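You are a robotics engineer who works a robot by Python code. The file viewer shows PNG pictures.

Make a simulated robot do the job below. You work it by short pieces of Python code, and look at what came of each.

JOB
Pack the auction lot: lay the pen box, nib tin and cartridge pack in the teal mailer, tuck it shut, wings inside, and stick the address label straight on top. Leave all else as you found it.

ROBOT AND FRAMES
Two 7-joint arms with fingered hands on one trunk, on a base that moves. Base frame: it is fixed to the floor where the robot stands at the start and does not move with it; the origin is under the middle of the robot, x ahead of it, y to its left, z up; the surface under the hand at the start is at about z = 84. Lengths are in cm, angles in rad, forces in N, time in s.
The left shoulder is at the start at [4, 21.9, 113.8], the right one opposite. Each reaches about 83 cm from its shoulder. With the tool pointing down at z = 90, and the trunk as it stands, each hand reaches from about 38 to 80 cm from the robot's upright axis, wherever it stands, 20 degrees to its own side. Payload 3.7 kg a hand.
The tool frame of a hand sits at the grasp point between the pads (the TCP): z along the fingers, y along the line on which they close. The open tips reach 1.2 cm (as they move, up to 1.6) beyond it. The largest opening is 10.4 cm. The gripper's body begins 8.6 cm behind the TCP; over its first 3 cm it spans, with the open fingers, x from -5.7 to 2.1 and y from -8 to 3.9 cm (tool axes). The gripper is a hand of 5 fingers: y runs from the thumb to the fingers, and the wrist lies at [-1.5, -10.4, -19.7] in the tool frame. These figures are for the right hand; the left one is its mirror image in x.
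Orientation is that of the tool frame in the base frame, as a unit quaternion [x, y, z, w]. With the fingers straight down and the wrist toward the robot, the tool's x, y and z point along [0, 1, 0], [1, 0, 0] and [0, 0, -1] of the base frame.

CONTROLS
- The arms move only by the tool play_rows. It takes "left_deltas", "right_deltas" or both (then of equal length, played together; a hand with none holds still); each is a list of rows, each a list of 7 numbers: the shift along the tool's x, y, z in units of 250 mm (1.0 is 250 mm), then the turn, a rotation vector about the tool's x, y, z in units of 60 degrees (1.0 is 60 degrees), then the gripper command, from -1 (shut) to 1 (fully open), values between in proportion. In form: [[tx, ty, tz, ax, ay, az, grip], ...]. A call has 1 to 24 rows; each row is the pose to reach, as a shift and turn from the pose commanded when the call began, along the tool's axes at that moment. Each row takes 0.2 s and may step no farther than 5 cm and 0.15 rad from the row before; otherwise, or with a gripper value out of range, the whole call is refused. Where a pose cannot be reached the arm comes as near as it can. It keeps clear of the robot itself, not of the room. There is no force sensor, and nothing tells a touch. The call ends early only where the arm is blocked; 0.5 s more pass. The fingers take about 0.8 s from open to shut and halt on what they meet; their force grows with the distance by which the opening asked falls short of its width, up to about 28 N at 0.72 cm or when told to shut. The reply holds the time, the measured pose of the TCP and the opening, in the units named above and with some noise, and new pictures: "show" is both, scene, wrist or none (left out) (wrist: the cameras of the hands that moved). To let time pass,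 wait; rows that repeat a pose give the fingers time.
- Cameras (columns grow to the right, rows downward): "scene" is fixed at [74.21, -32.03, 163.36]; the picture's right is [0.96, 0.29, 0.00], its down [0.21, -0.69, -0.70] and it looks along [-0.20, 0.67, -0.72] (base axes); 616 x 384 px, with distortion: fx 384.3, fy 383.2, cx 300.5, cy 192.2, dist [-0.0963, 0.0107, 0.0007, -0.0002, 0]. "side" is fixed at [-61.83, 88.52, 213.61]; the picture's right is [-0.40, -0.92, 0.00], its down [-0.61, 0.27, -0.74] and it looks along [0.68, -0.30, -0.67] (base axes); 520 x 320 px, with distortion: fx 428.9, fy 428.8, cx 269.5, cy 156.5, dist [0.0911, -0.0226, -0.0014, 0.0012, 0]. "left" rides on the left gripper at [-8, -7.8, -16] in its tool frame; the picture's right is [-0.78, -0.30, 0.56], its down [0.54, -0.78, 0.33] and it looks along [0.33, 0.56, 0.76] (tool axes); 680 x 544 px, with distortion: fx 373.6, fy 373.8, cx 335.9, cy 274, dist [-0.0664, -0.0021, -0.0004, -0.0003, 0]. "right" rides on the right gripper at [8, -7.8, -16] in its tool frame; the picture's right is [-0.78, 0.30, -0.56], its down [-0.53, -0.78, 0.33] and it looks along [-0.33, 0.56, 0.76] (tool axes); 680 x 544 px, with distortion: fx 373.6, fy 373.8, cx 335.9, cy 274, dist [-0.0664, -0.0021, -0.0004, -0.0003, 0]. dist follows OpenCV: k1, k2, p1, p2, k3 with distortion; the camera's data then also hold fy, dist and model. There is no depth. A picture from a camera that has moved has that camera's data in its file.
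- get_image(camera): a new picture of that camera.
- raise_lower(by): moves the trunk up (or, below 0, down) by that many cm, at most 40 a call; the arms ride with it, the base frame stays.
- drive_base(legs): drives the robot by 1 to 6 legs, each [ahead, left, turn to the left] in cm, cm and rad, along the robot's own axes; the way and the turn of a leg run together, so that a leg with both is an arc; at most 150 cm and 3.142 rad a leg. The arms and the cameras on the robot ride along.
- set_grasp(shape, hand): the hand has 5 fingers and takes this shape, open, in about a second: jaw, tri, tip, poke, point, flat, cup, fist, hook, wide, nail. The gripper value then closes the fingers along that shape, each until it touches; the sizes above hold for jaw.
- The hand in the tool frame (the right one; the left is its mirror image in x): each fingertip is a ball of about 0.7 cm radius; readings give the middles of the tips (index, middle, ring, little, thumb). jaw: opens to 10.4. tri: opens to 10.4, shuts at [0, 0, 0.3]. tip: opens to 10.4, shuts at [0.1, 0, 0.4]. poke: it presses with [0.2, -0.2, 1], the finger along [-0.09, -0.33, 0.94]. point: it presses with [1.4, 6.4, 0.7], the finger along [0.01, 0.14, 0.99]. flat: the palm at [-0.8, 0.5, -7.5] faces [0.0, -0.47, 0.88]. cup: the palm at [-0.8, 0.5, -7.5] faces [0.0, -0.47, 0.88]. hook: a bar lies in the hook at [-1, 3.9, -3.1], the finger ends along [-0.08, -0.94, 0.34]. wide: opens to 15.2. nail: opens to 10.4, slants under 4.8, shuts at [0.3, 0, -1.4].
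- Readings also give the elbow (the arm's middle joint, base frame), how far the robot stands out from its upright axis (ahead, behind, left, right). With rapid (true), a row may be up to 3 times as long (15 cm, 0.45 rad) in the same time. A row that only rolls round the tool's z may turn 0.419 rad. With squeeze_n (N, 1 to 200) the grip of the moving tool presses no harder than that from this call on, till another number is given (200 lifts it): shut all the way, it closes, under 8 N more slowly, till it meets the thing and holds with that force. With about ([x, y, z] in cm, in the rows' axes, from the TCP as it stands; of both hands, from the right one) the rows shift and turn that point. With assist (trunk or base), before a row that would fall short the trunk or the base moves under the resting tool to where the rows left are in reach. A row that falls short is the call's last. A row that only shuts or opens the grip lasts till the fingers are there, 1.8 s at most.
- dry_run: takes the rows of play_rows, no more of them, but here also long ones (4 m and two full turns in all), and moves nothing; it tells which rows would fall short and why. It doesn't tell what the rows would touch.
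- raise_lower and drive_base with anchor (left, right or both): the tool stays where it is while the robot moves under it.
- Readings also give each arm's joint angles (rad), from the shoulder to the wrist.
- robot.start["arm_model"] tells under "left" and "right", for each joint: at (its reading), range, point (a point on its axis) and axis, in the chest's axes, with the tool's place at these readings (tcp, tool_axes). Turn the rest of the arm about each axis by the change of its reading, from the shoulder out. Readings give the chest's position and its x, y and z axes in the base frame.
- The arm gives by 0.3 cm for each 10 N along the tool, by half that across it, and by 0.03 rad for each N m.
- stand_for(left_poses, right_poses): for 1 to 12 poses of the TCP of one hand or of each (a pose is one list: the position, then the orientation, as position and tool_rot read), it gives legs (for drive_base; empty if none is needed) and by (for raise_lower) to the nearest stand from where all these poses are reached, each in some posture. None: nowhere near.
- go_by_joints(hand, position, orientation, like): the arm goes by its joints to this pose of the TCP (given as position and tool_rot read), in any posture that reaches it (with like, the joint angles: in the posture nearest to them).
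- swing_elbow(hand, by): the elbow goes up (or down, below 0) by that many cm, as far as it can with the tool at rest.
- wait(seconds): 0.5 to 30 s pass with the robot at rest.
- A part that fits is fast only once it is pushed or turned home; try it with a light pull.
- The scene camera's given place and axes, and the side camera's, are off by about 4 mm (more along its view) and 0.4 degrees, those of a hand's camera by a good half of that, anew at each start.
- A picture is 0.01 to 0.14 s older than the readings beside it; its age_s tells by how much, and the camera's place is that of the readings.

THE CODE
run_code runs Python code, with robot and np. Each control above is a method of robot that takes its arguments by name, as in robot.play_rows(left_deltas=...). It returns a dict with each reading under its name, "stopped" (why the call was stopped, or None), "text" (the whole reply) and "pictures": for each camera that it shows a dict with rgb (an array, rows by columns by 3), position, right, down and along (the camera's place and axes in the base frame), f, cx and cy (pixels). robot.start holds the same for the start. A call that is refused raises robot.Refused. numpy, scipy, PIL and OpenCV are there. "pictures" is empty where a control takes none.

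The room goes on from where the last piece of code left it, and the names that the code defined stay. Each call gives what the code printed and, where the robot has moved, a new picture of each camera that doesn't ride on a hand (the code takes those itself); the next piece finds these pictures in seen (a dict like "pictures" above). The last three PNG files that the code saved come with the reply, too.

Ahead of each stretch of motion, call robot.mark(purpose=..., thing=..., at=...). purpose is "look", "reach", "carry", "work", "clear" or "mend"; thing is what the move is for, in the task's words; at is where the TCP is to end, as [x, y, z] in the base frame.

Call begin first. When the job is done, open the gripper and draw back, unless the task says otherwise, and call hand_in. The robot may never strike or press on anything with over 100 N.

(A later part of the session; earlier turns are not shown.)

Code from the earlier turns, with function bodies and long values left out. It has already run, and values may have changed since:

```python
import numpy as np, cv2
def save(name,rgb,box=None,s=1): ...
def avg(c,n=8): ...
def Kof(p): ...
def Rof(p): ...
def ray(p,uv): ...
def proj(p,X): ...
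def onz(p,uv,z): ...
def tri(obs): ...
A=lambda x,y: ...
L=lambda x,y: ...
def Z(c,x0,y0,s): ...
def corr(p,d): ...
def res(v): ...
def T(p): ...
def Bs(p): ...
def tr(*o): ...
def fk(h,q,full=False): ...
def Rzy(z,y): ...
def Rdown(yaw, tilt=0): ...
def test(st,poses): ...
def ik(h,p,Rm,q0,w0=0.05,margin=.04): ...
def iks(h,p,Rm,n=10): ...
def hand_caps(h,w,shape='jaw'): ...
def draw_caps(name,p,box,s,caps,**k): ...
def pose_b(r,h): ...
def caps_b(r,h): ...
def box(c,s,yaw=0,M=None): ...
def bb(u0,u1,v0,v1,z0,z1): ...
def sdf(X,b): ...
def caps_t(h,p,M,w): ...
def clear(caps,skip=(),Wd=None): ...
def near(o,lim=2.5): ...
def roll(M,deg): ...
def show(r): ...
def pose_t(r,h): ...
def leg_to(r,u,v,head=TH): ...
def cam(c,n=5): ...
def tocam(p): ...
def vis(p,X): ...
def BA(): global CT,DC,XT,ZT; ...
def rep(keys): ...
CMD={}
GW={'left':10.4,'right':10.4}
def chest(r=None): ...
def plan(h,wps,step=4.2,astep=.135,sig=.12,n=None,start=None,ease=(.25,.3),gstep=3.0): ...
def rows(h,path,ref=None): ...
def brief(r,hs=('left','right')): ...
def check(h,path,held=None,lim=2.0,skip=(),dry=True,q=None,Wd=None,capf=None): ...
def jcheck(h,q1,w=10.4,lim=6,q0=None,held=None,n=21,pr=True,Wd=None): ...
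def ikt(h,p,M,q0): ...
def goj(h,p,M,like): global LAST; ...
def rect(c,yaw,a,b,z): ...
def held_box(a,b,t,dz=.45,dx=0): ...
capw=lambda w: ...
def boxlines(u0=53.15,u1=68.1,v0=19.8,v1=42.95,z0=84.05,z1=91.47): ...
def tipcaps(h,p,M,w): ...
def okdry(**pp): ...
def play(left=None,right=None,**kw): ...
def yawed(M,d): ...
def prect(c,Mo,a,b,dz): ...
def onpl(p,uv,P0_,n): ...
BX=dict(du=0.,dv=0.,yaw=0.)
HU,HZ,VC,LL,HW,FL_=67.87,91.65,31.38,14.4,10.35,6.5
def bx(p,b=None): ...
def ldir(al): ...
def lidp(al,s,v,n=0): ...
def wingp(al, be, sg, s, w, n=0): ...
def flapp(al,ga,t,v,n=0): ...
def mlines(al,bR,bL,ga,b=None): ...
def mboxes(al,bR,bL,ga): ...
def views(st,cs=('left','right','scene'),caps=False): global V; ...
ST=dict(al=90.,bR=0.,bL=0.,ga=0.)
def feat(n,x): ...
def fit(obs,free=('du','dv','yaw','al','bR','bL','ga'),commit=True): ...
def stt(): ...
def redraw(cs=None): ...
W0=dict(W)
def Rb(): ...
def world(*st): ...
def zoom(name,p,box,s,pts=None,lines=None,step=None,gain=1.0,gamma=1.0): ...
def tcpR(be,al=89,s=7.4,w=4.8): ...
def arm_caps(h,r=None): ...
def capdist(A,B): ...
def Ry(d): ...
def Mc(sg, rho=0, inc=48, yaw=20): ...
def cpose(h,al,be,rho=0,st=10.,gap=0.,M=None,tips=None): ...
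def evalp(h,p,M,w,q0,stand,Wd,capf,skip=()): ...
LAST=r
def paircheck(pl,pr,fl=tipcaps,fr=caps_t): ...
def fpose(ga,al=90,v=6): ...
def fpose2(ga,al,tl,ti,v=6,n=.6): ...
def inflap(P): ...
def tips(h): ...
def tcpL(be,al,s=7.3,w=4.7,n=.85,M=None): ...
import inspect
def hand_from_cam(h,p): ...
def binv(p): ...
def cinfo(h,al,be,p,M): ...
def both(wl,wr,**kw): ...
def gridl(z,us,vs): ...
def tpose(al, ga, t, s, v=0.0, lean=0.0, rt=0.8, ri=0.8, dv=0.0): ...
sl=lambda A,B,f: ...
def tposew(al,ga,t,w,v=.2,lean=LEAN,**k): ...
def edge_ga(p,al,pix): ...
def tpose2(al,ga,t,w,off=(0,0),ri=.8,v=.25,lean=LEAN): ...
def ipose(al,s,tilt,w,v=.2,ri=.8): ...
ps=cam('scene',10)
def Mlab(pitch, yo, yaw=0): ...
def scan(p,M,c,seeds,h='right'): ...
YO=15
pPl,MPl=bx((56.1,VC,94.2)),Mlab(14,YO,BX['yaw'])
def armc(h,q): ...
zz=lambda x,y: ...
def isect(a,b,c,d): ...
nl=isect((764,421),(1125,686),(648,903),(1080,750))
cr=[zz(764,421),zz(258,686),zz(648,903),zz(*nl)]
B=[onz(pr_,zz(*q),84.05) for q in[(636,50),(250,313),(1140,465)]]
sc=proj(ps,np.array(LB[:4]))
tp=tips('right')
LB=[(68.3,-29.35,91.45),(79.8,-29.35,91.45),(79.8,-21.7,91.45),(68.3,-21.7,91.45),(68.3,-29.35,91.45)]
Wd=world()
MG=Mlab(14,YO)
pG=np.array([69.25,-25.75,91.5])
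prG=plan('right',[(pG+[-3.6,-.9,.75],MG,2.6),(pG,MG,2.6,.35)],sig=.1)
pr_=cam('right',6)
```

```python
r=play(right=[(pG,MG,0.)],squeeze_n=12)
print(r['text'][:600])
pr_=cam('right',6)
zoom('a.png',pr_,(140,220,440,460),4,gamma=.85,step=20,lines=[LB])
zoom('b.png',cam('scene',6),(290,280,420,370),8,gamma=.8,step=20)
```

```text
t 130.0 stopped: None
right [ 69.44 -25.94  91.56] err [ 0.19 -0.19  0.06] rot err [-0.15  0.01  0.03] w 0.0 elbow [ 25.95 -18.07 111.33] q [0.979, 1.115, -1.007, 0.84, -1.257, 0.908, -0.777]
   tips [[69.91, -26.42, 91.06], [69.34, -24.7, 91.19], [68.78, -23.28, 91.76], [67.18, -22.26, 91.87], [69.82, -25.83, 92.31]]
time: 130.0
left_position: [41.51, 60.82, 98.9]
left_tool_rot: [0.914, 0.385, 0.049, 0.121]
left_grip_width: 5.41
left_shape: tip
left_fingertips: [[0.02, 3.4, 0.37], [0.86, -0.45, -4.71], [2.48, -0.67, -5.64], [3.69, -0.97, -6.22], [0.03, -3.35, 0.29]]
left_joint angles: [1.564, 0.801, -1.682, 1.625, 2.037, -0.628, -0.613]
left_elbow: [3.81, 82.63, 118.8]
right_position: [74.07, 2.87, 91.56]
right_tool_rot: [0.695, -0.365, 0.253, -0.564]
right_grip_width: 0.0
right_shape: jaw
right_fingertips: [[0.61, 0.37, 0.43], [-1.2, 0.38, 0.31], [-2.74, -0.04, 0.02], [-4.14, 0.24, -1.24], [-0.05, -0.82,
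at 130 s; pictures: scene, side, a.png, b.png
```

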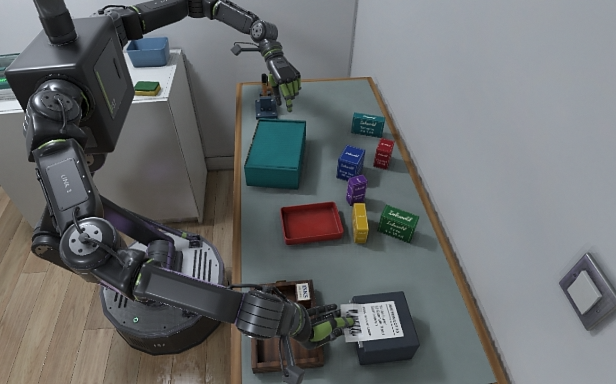

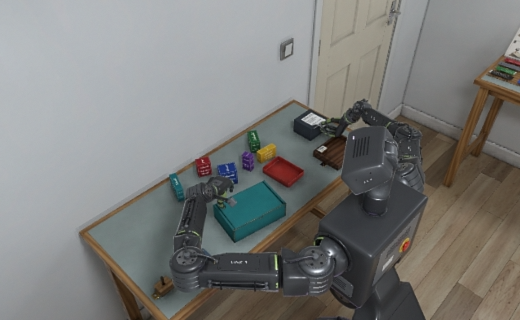

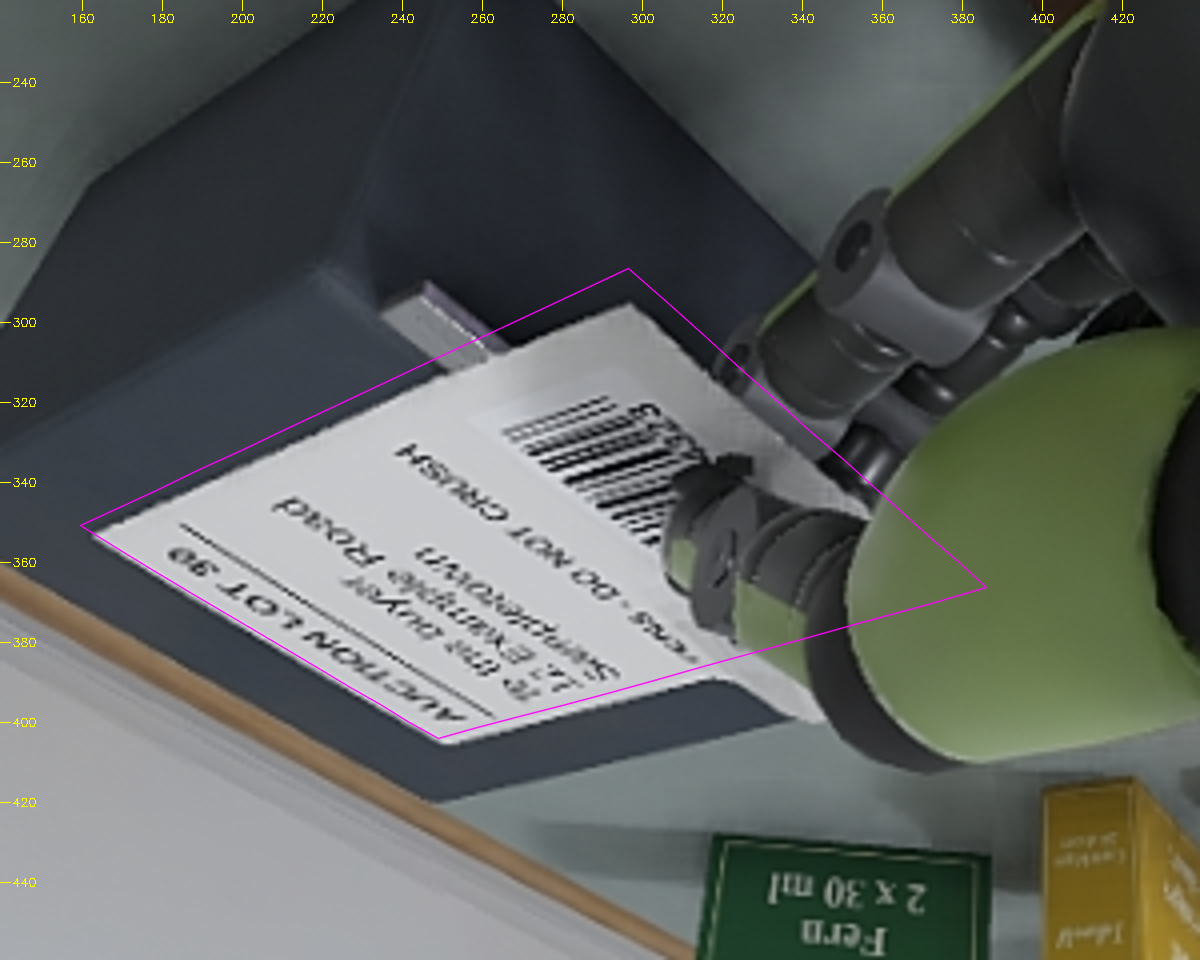

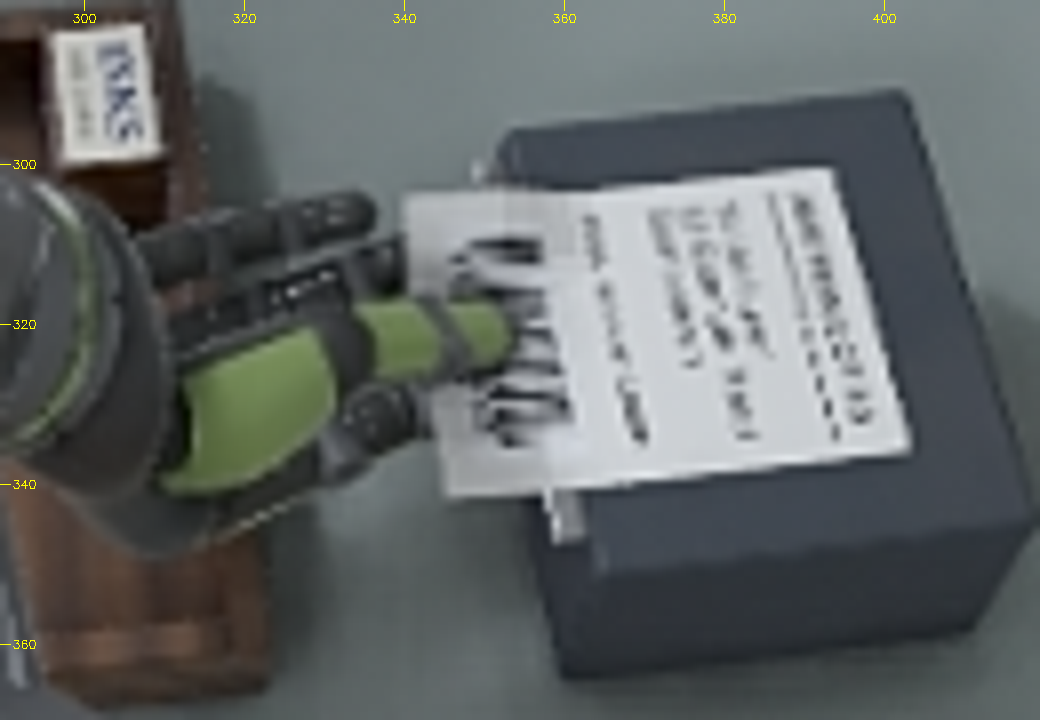

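```python
robot.mark(purpose='carry',thing='address label',at=Bs(pPl).tolist())
prH=plan('right',[(pG+[.35,0,1.6],Mlab(17,YO),0.,.3),(pG+[.8,0,3.4],Mlab(20,YO),0.,.3)],sig=.1);print(len(prH))
r=play(right=prH)
pr_=cam('right',6)
zoom('a.png',pr_,(120,200,440,460),3.7,gamma=.85,step=20,lines=[LB])
zoom('b.png',cam('scene',6),(290,270,430,370),8,gamma=.8,step=20,lines=[LB])
zoom('c.png',cam('side',8),(280,95,360,155),12,gamma=.8,step=20,lines=[LB])
```

```text
5
t 131.4 stopped: None
right [ 69.89 -25.72  94.88] err [-0.16  0.03 -0.02] rot err [ 0.25  0.25 -0.1 ] w 0.0 elbow [ 28.23 -17.76 113.47] q [1.159, 1.068, -1.059, 0.754, -1.372, 1.107, -0.689]
   tips [[70.32, -26.15, 94.52], [69.75, -24.48, 94.53], [69.26, -23.07, 95.17], [67.68, -22.04, 95.46], [70.35, -25.62, 95.58]]
at 131 s; pictures: scene, side, a.png, b.png, c.png
```

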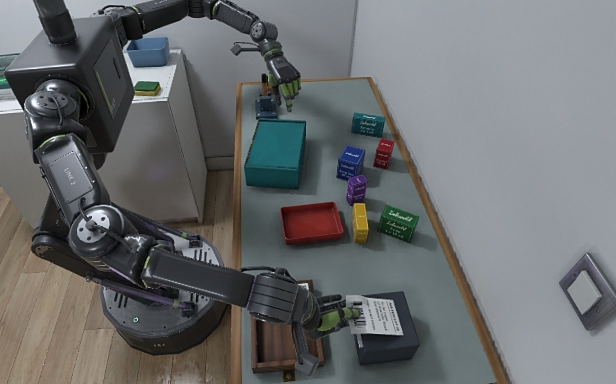

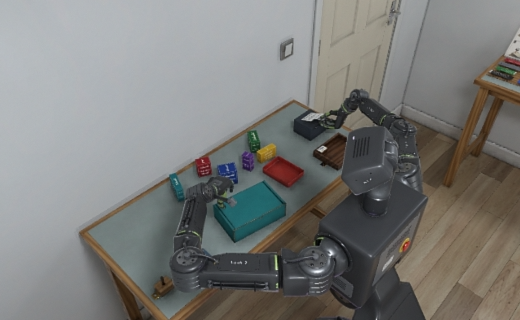

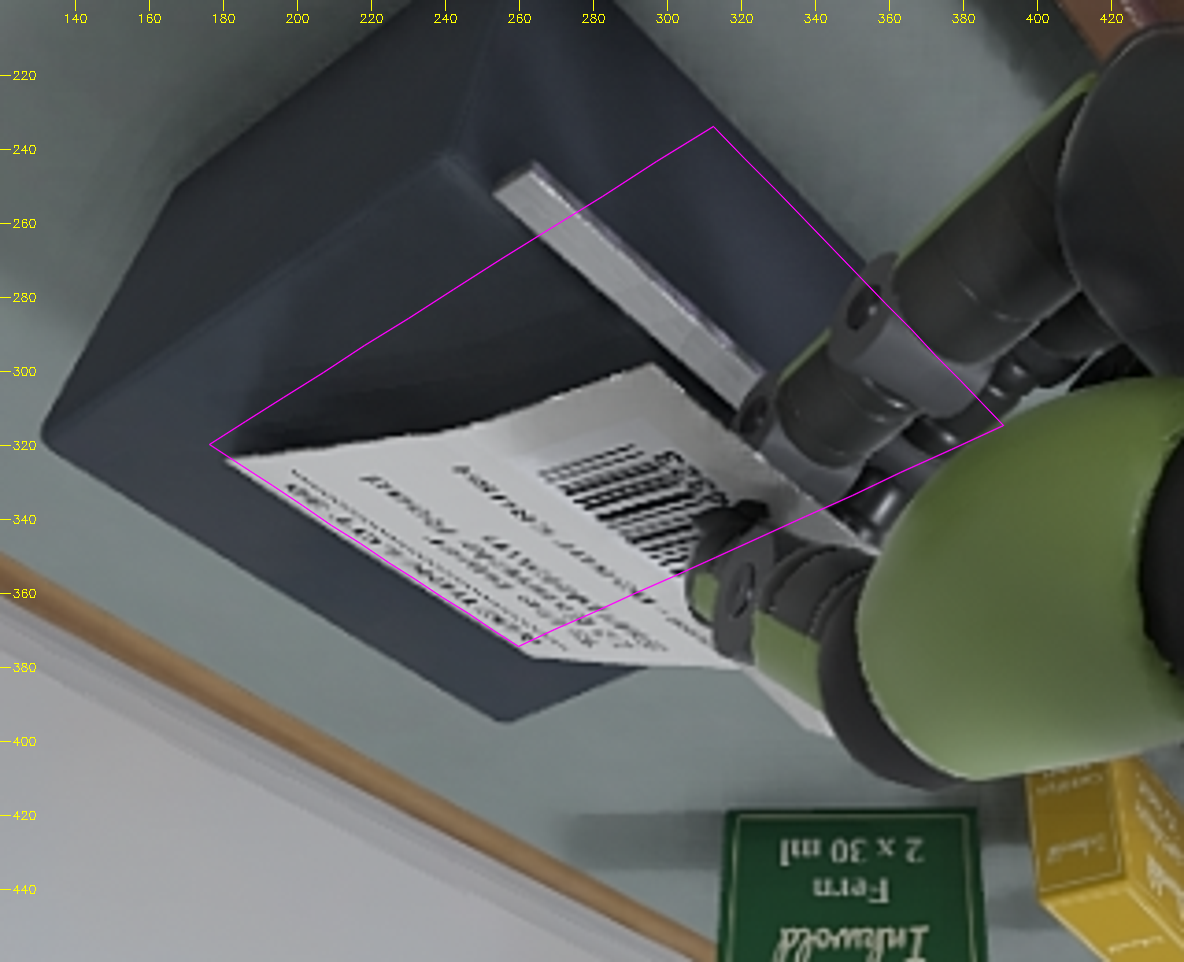

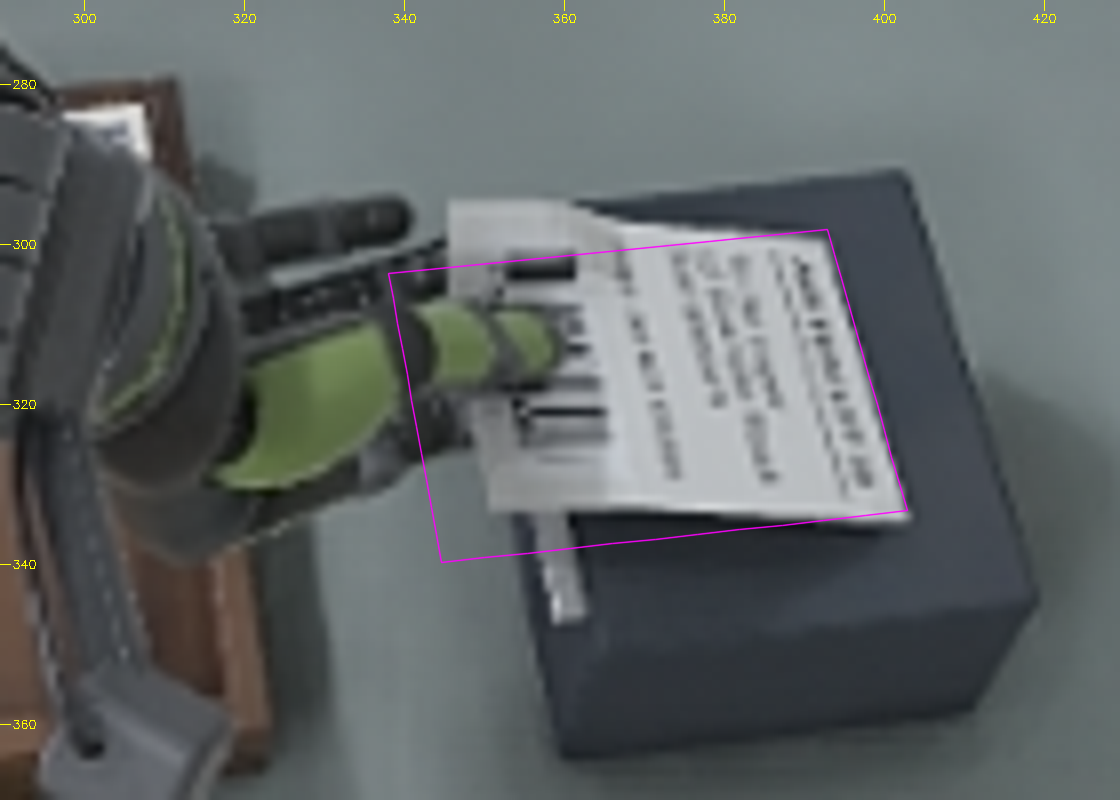

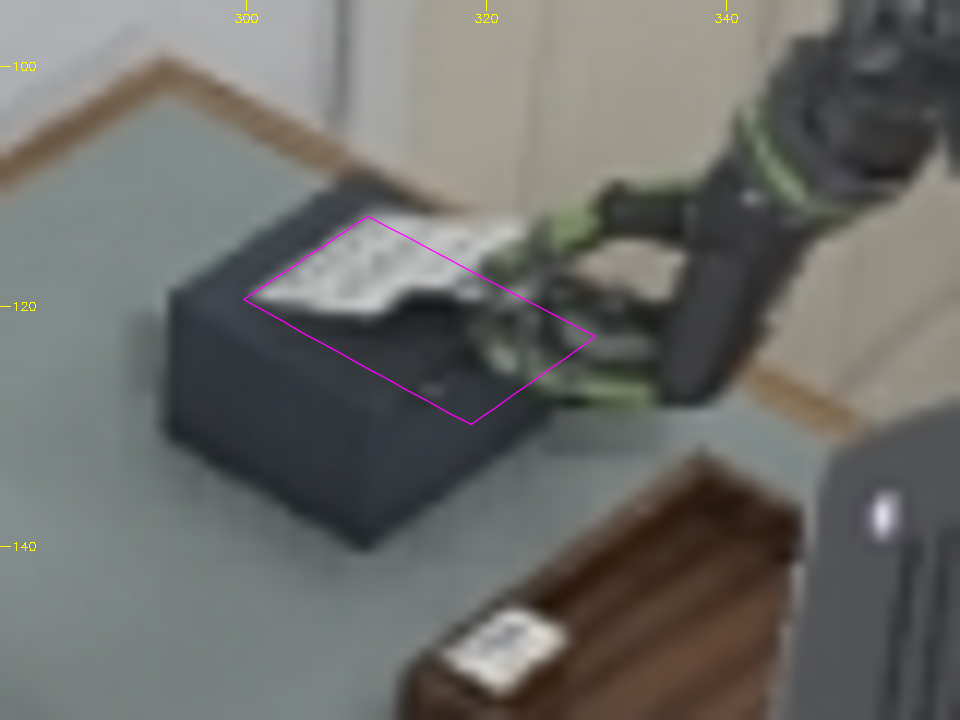

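```python
prI=plan('right',[(pG+[1.0,0,5.5],Mlab(18,YO),0.,.45),(pG+[-.5,1.5,9.5],Mlab(12,YO),0.,.7)],sig=.12);print(len(prI))
r=play(right=prI)
pr_=cam('right',6);ps2=cam('scene',6)
zoom('a.png',pr_,(120,200,440,460),3.7,gamma=.85,step=20)
zoom('b.png',ps2,(290,250,430,370),8,gamma=.8,step=20)
zoom('c.png',cam('side',8),(280,85,360,145),12,gamma=.8,step=20)
```

```text
5
t 132.8 stopped: None
right [ 68.61 -24.31 100.92] err [-0.14 -0.06 -0.08] rot err [-0.12  0.1  -0.12] w 0.0 elbow [ 23.32 -20.19 115.05] q [1.105, 1.257, -1.019, 1.1, -1.346, 0.979, -0.545]
   tips [[69.09, -24.74, 100.62], [68.53, -23.07, 100.55], [67.95, -21.66, 101.1], [66.35, -20.63, 101.15], [68.97, -24.21, 101.68]]
at 133 s; pictures: scene, side, a.png, b.png, c.png
```

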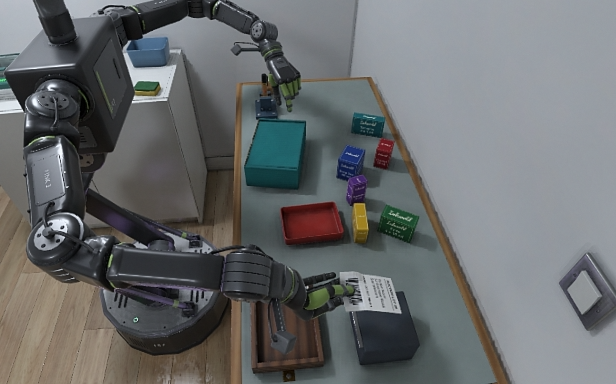

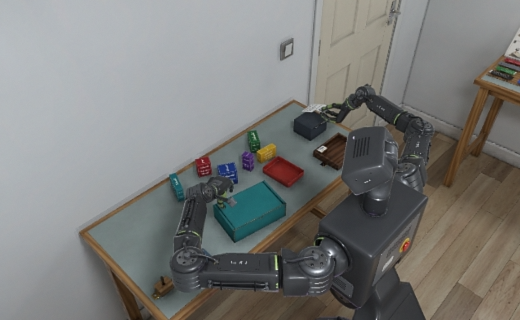

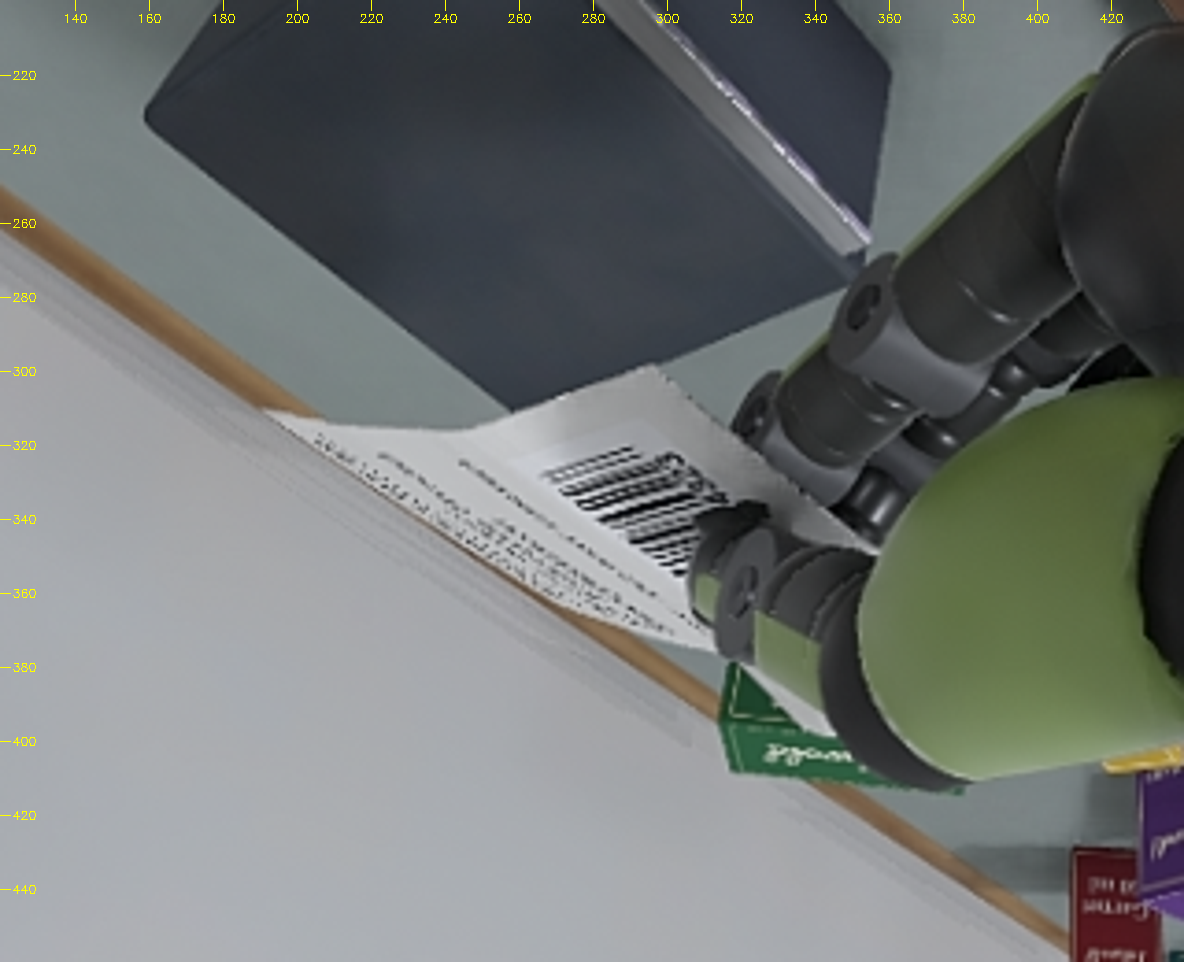

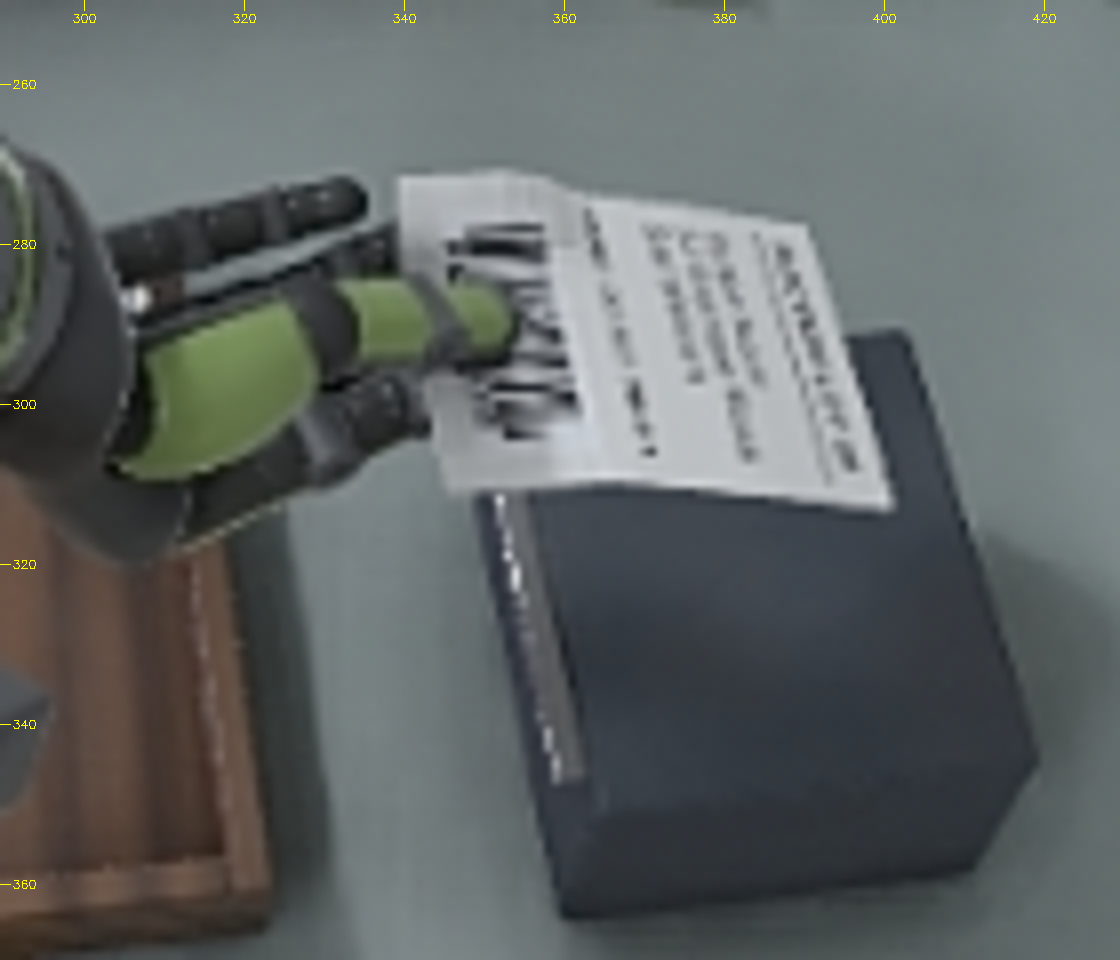

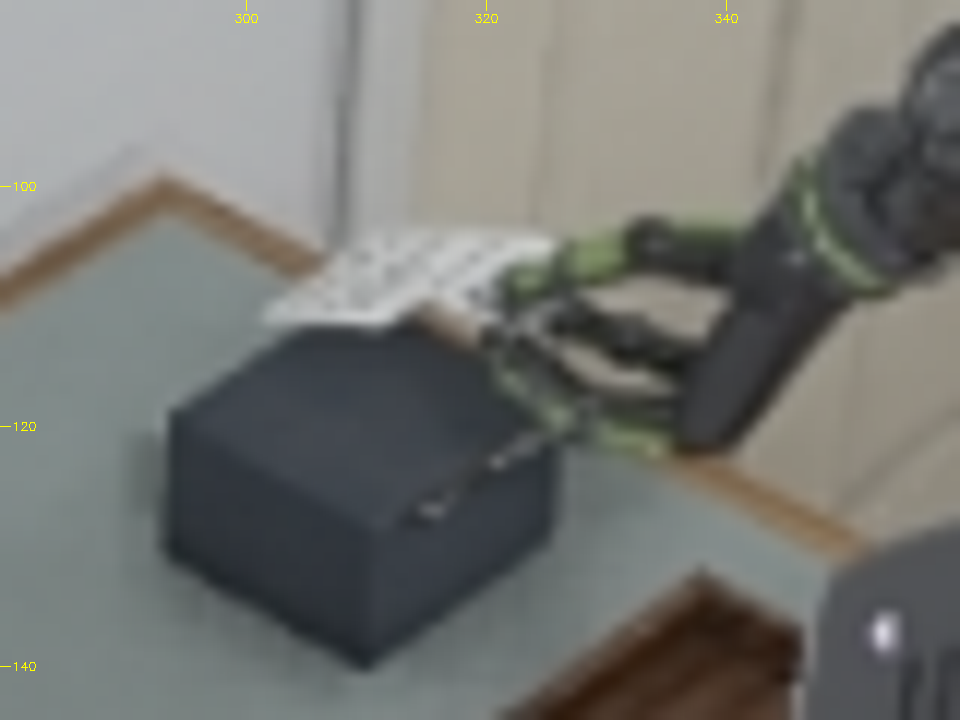

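```python
def zp(o,s): return lambda x,y:((x+.5)/s-.5+o[0],(y+.5)/s-.5+o[1])
za,zb,zc=zp((120,200),3.7),zp((290,250),8),zp((280,85),12);pside=cam('side',2)
ps2c=dict(ps2);ps2c['position']=ps2['position']+[0.05,.55,0]
pH,MH=pose_t(LAST,'right');LC={}
for n,a,b,c in[('fr',(262,409),(893,510),(365,229)),('fl',(562,610),(805,226),(262,322)),('nr',(655,364),(449,493),(558,238))]:
    X,e=tri([(pr_,za(*a)),(ps2c,zb(*b))]);X2,e2=tri([(pr_,za(*a)),(ps2c,zb(*b)),(pside,zc(*c))]);print(n,X,e,X2,e2);LC[n]=X
print(LC['fl']-LC['fr'],np.linalg.norm(LC['fl']-LC['fr']),np.linalg.norm(LC['nr']-LC['fr']))
for n in LC: print(n,LC[n]-pH)
LT={n:MH.T@(LC[n]-pH) for n in LC}
```

```text
fr [ 78.43 -27.6   97.97] [0.02 0.02] [ 78.67 -27.5   97.89] [0.06 0.21 0.26]
fl [ 78.31 -19.97  97.93] [0.06 0.06] [ 78.09 -20.12  98.02] [0.07 0.2  0.24]
nr [ 67.76 -27.6  101.2 ] [0.04 0.04] [ 68.46 -27.41 101.46] [0.67 0.77 1.39]
[-0.11  7.63 -0.04] 7.6288920383709105 11.139799899552726
fr [ 9.81 -3.29 -2.95]
fl [ 9.7   4.34 -2.99]
nr [-0.85 -3.29  0.28]
at 133 s; pictures: none, as the robot has not moved
```

```python
FE=(LT['fr']+LT['fl'])/2
MPl=Mlab(12,YO,BX['yaw']+.5)
def ppl(dz,u=66.45,M=None): M=MPl if M is None else M;return bx((u,VC,91.75+dz))-M@FE
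pHov=ppl(2.2);print(pHov,binv(pHov))
p0r,M0r=CMD['right']
prJ=plan('right',[(np.array([62.,0,102]),sl(M0r,MPl,.45),0.),(pHov+[.8,-7,3.2],sl(M0r,MPl,.9),0.),(pHov,MPl,0.,.6)],sig=.1)
held=[(LT['fr'],LT['fl'],.3),(LT['nr'],LT['fr'],.3),(LT['nr']+LT['fl']-LT['fr'],LT['fl'],.3)]
W0.pop('label',None);ST['al']=-1.;Wd=world()
check('right',prJ+[(ppl(-.9),MPl,0.)],held=held,lim=4,Wd=Wd)
paircheck([CMD['left']+(10.4,)],prJ,fl=caps_t)
print(capdist(caps_t('left',*CMD['left'],10.4),[('lab',pHov+MPl@a,pHov+MPl@b,r_) for a,b,r_ in held]))
```

```text
[55.1  32.07 96.9 ] [56.69 30.74 96.9 ]
right 18 rows; ik err 0.0 q end [ 1.03  0.26 -1.45  2.02 -2.79  1.71  1.52] elbow [ 39.37   2.91 103.22] 
   near {'lid': (-0.3, 'held', 17), 'front': (-0.0, 'f0', 17), 'flap': (0.1, 'f0', 17), 'back': (0.9, 'held', 17), 'tin': (3.8, 'held', 17)}
   dry: every row is in reach
pair [52.0, 48.2, 44.1, 40.1, 36.0, 32.0, 28.1, 24.2, 20.4, 16.8, 13.6, 11.0, 9.0, 7.7, 7.4, 7.0, 7.0]
(4.2, 'f0', 'lab')
at 133 s; pictures: scene, side
```

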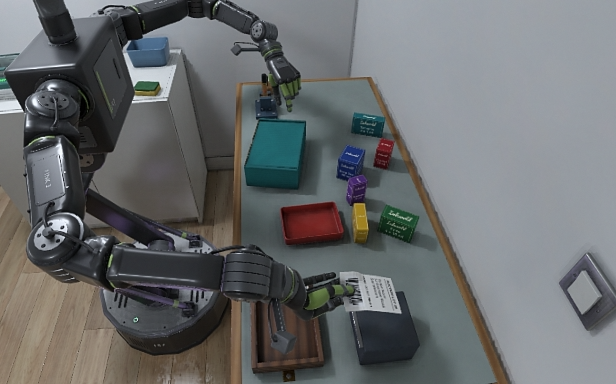

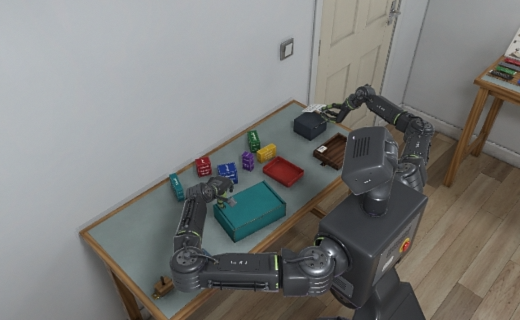

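```python
r=robot.set_grasp(shape='jaw',hand='left');LAST=r;GW['left']=10.4;print(r['left_grip_width'],pose_t(r,'left')[0]-CMD['left'][0])
r=play(right=prJ)
TG=[bx(q) for q in[[(54.98,VC-3.82,91.5),(66.45,VC-3.82,91.75),(66.45,VC+3.82,91.75),(54.98,VC+3.82,91.5),(54.98,VC-3.82,91.5)]]]
RIM=[bx([(53.15,19.8,91.47),(68.1,19.8,91.47),(68.1,42.95,91.47),(53.15,42.95,91.47),(53.15,19.8,91.47)])]
def look3():
    global V
    V={c:cam(c,6) for c in('left','right','scene')}
    for c,nm in zip(V,'abc'):
        bxx,s={'scene':((225,80,345,200),8)}.get(c,((0,0,680,544),1.8))
        zoom(nm+'.png',V[c],bxx,s,gamma=.8,lines=TG+RIM,step=40 if s<3 else 20)
look3()
```

```text
9.52 [-0.02  0.04 -0.08]
t 138.5 stopped: None
right [55.14 32.1  96.78] err [ 0.03  0.03 -0.12] rot err [-0.01  0.06  0.21] w 0.0 elbow [ 41.86   2.72 110.3 ] q [1.274, 0.283, -1.585, 2.072, -2.592, 1.674, 1.691]
   tips [[55.52, 31.59, 96.48], [55.29, 33.33, 96.41], [55.0, 34.83, 96.96], [53.63, 36.15, 97.02], [55.51, 32.07, 97.4]]
at 144 s; pictures: scene, side, a.png, b.png, c.png
```

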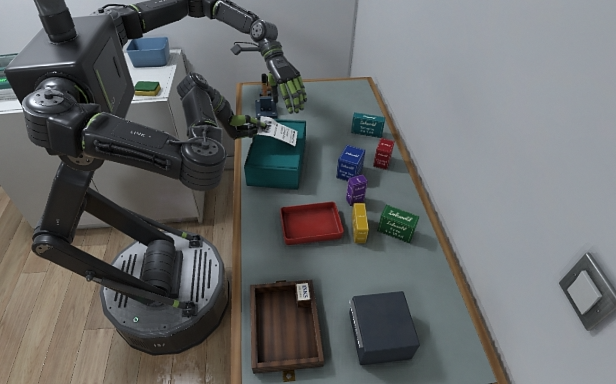

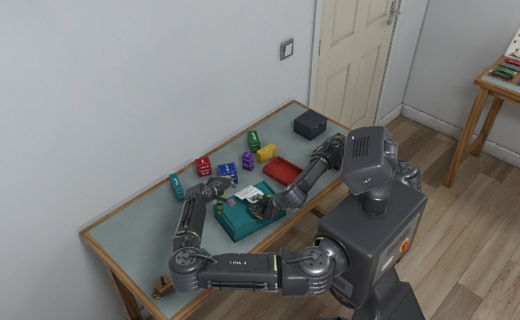

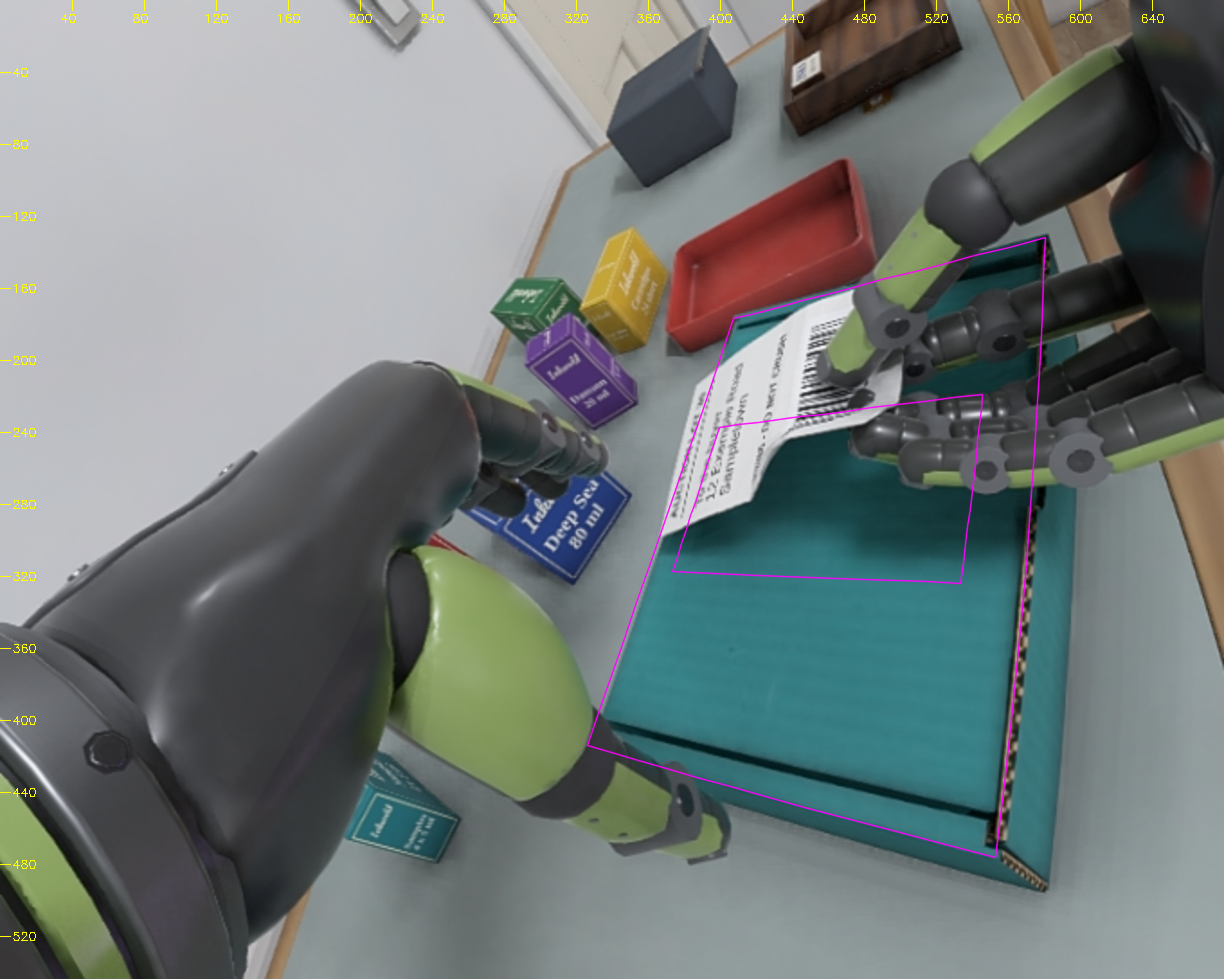

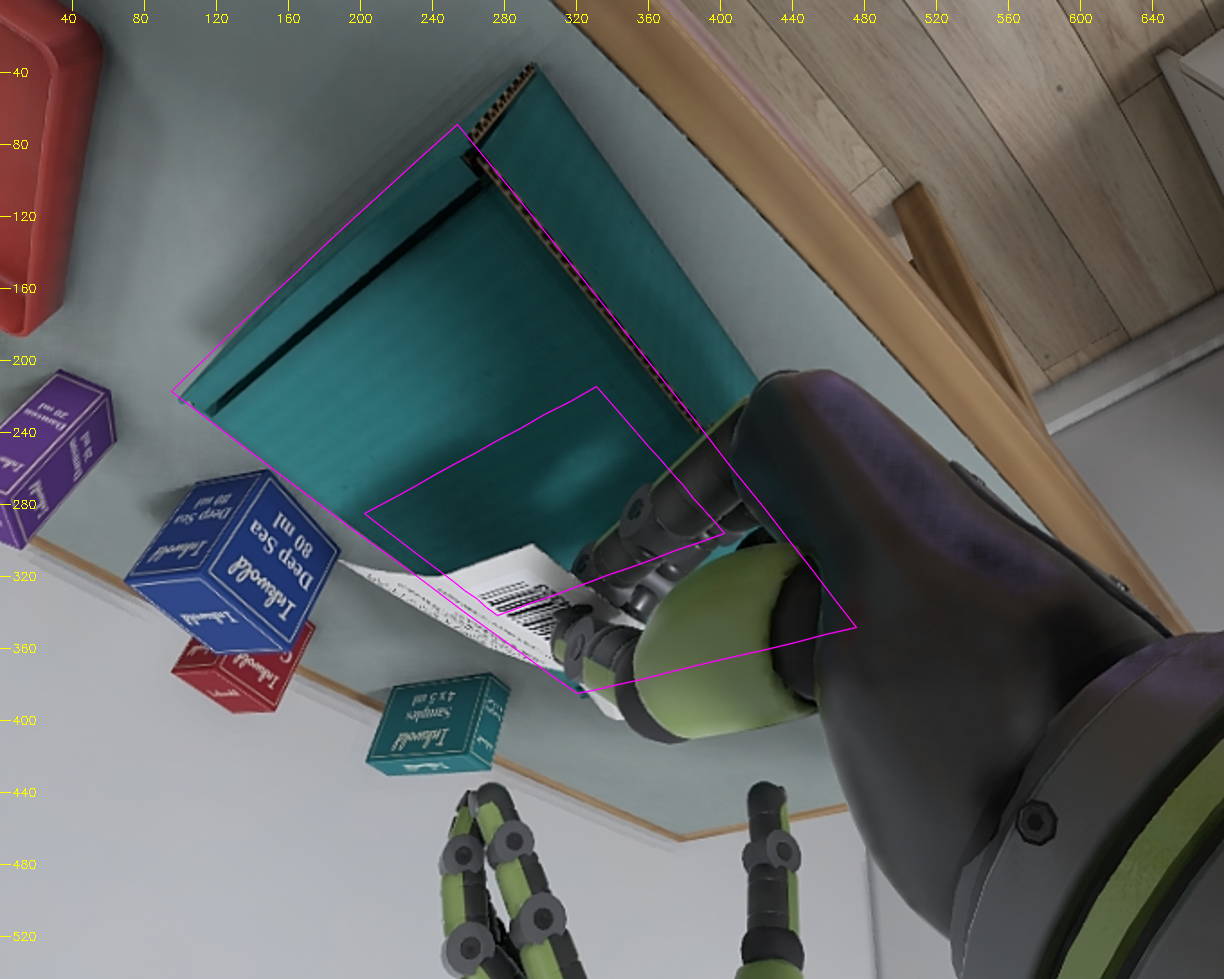

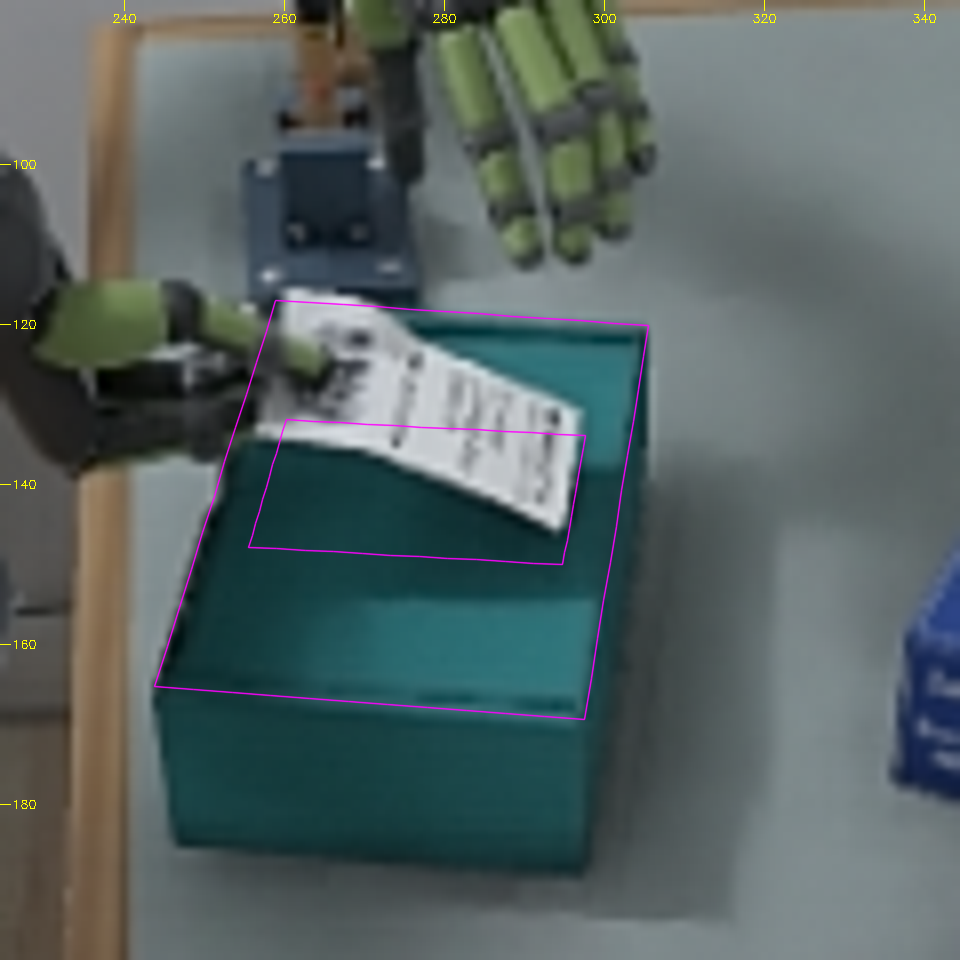

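```python
z18=zp((0,0),1.8);zs=zp((225,80),8)
zoom('a.png',V['left'],(340,150,520,330),6,gamma=.8,step=20)
zoom('b.png',V['right'],(160,280,360,420),6,gamma=.8,step=20)
obs={'fr':[('left',z18(697,384)),('right',z18(339,561)),('scene',zs(561,533))],'fl':[('left',z18(661,538)),('scene',zs(583,410))],
'FR':[('left',z18(1049,235)),('right',z18(465,137)),('scene',zs(154,688))],'BR':[('left',z18(733,318)),('right',z18(177,398)),('scene',zs(585,720))],'BL':[('right',z18(586,697)),('scene',zs(648,324))]}
for n,o in obs.items():
    X,e=tri([(V[c],q) for c,q in o]);print(n,binv(X),e)
for c,n,q in[('left','FR',z18(1049,235)),('left','FL',z18(989,847)),('left','BR',z18(733,318)),('right','FR',z18(465,137)),('right','BR',z18(177,398)),('right','BL',z18(586,697)),('scene','FR',zs(154,688)),('scene','BR',zs(585,720)),('scene','BL',zs(648,324))]: print(c,n,binv(onz(V[c],q,91.47)))
pH,MH=pose_t(LAST,'right');print('pred',binv(pH+MH@LT['fr']),binv(pH+MH@LT['fl']))
```

```text
fr [66.4  27.09 94.05] [0.21 0.42 0.37]
fl [66.33 34.51 93.36] [0.12 0.12]
FR [53.09 19.92 91.49] [0.16 0.22 0.18]
BR [68.11 19.93 91.49] [0.11 0.17 0.13]
BL [68.04 43.54 91.26] [0.13 0.13]
left FR [53.   19.72 91.47]
left FL [53.33 42.76 91.47]
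left BR [68.14 19.75 91.47]
right FR [53.21 20.12 91.47]
right BR [68.2  20.1  91.47]
right BL [67.89 43.46 91.47]
scene FR [53.16 19.68 91.47]
scene BR [68.14 19.76 91.47]
scene BL [68.08 43.02 91.47]
pred [66.58 27.63 93.83] [66.36 35.26 93.8 ]
at 144 s; pictures: a.png, b.png
```

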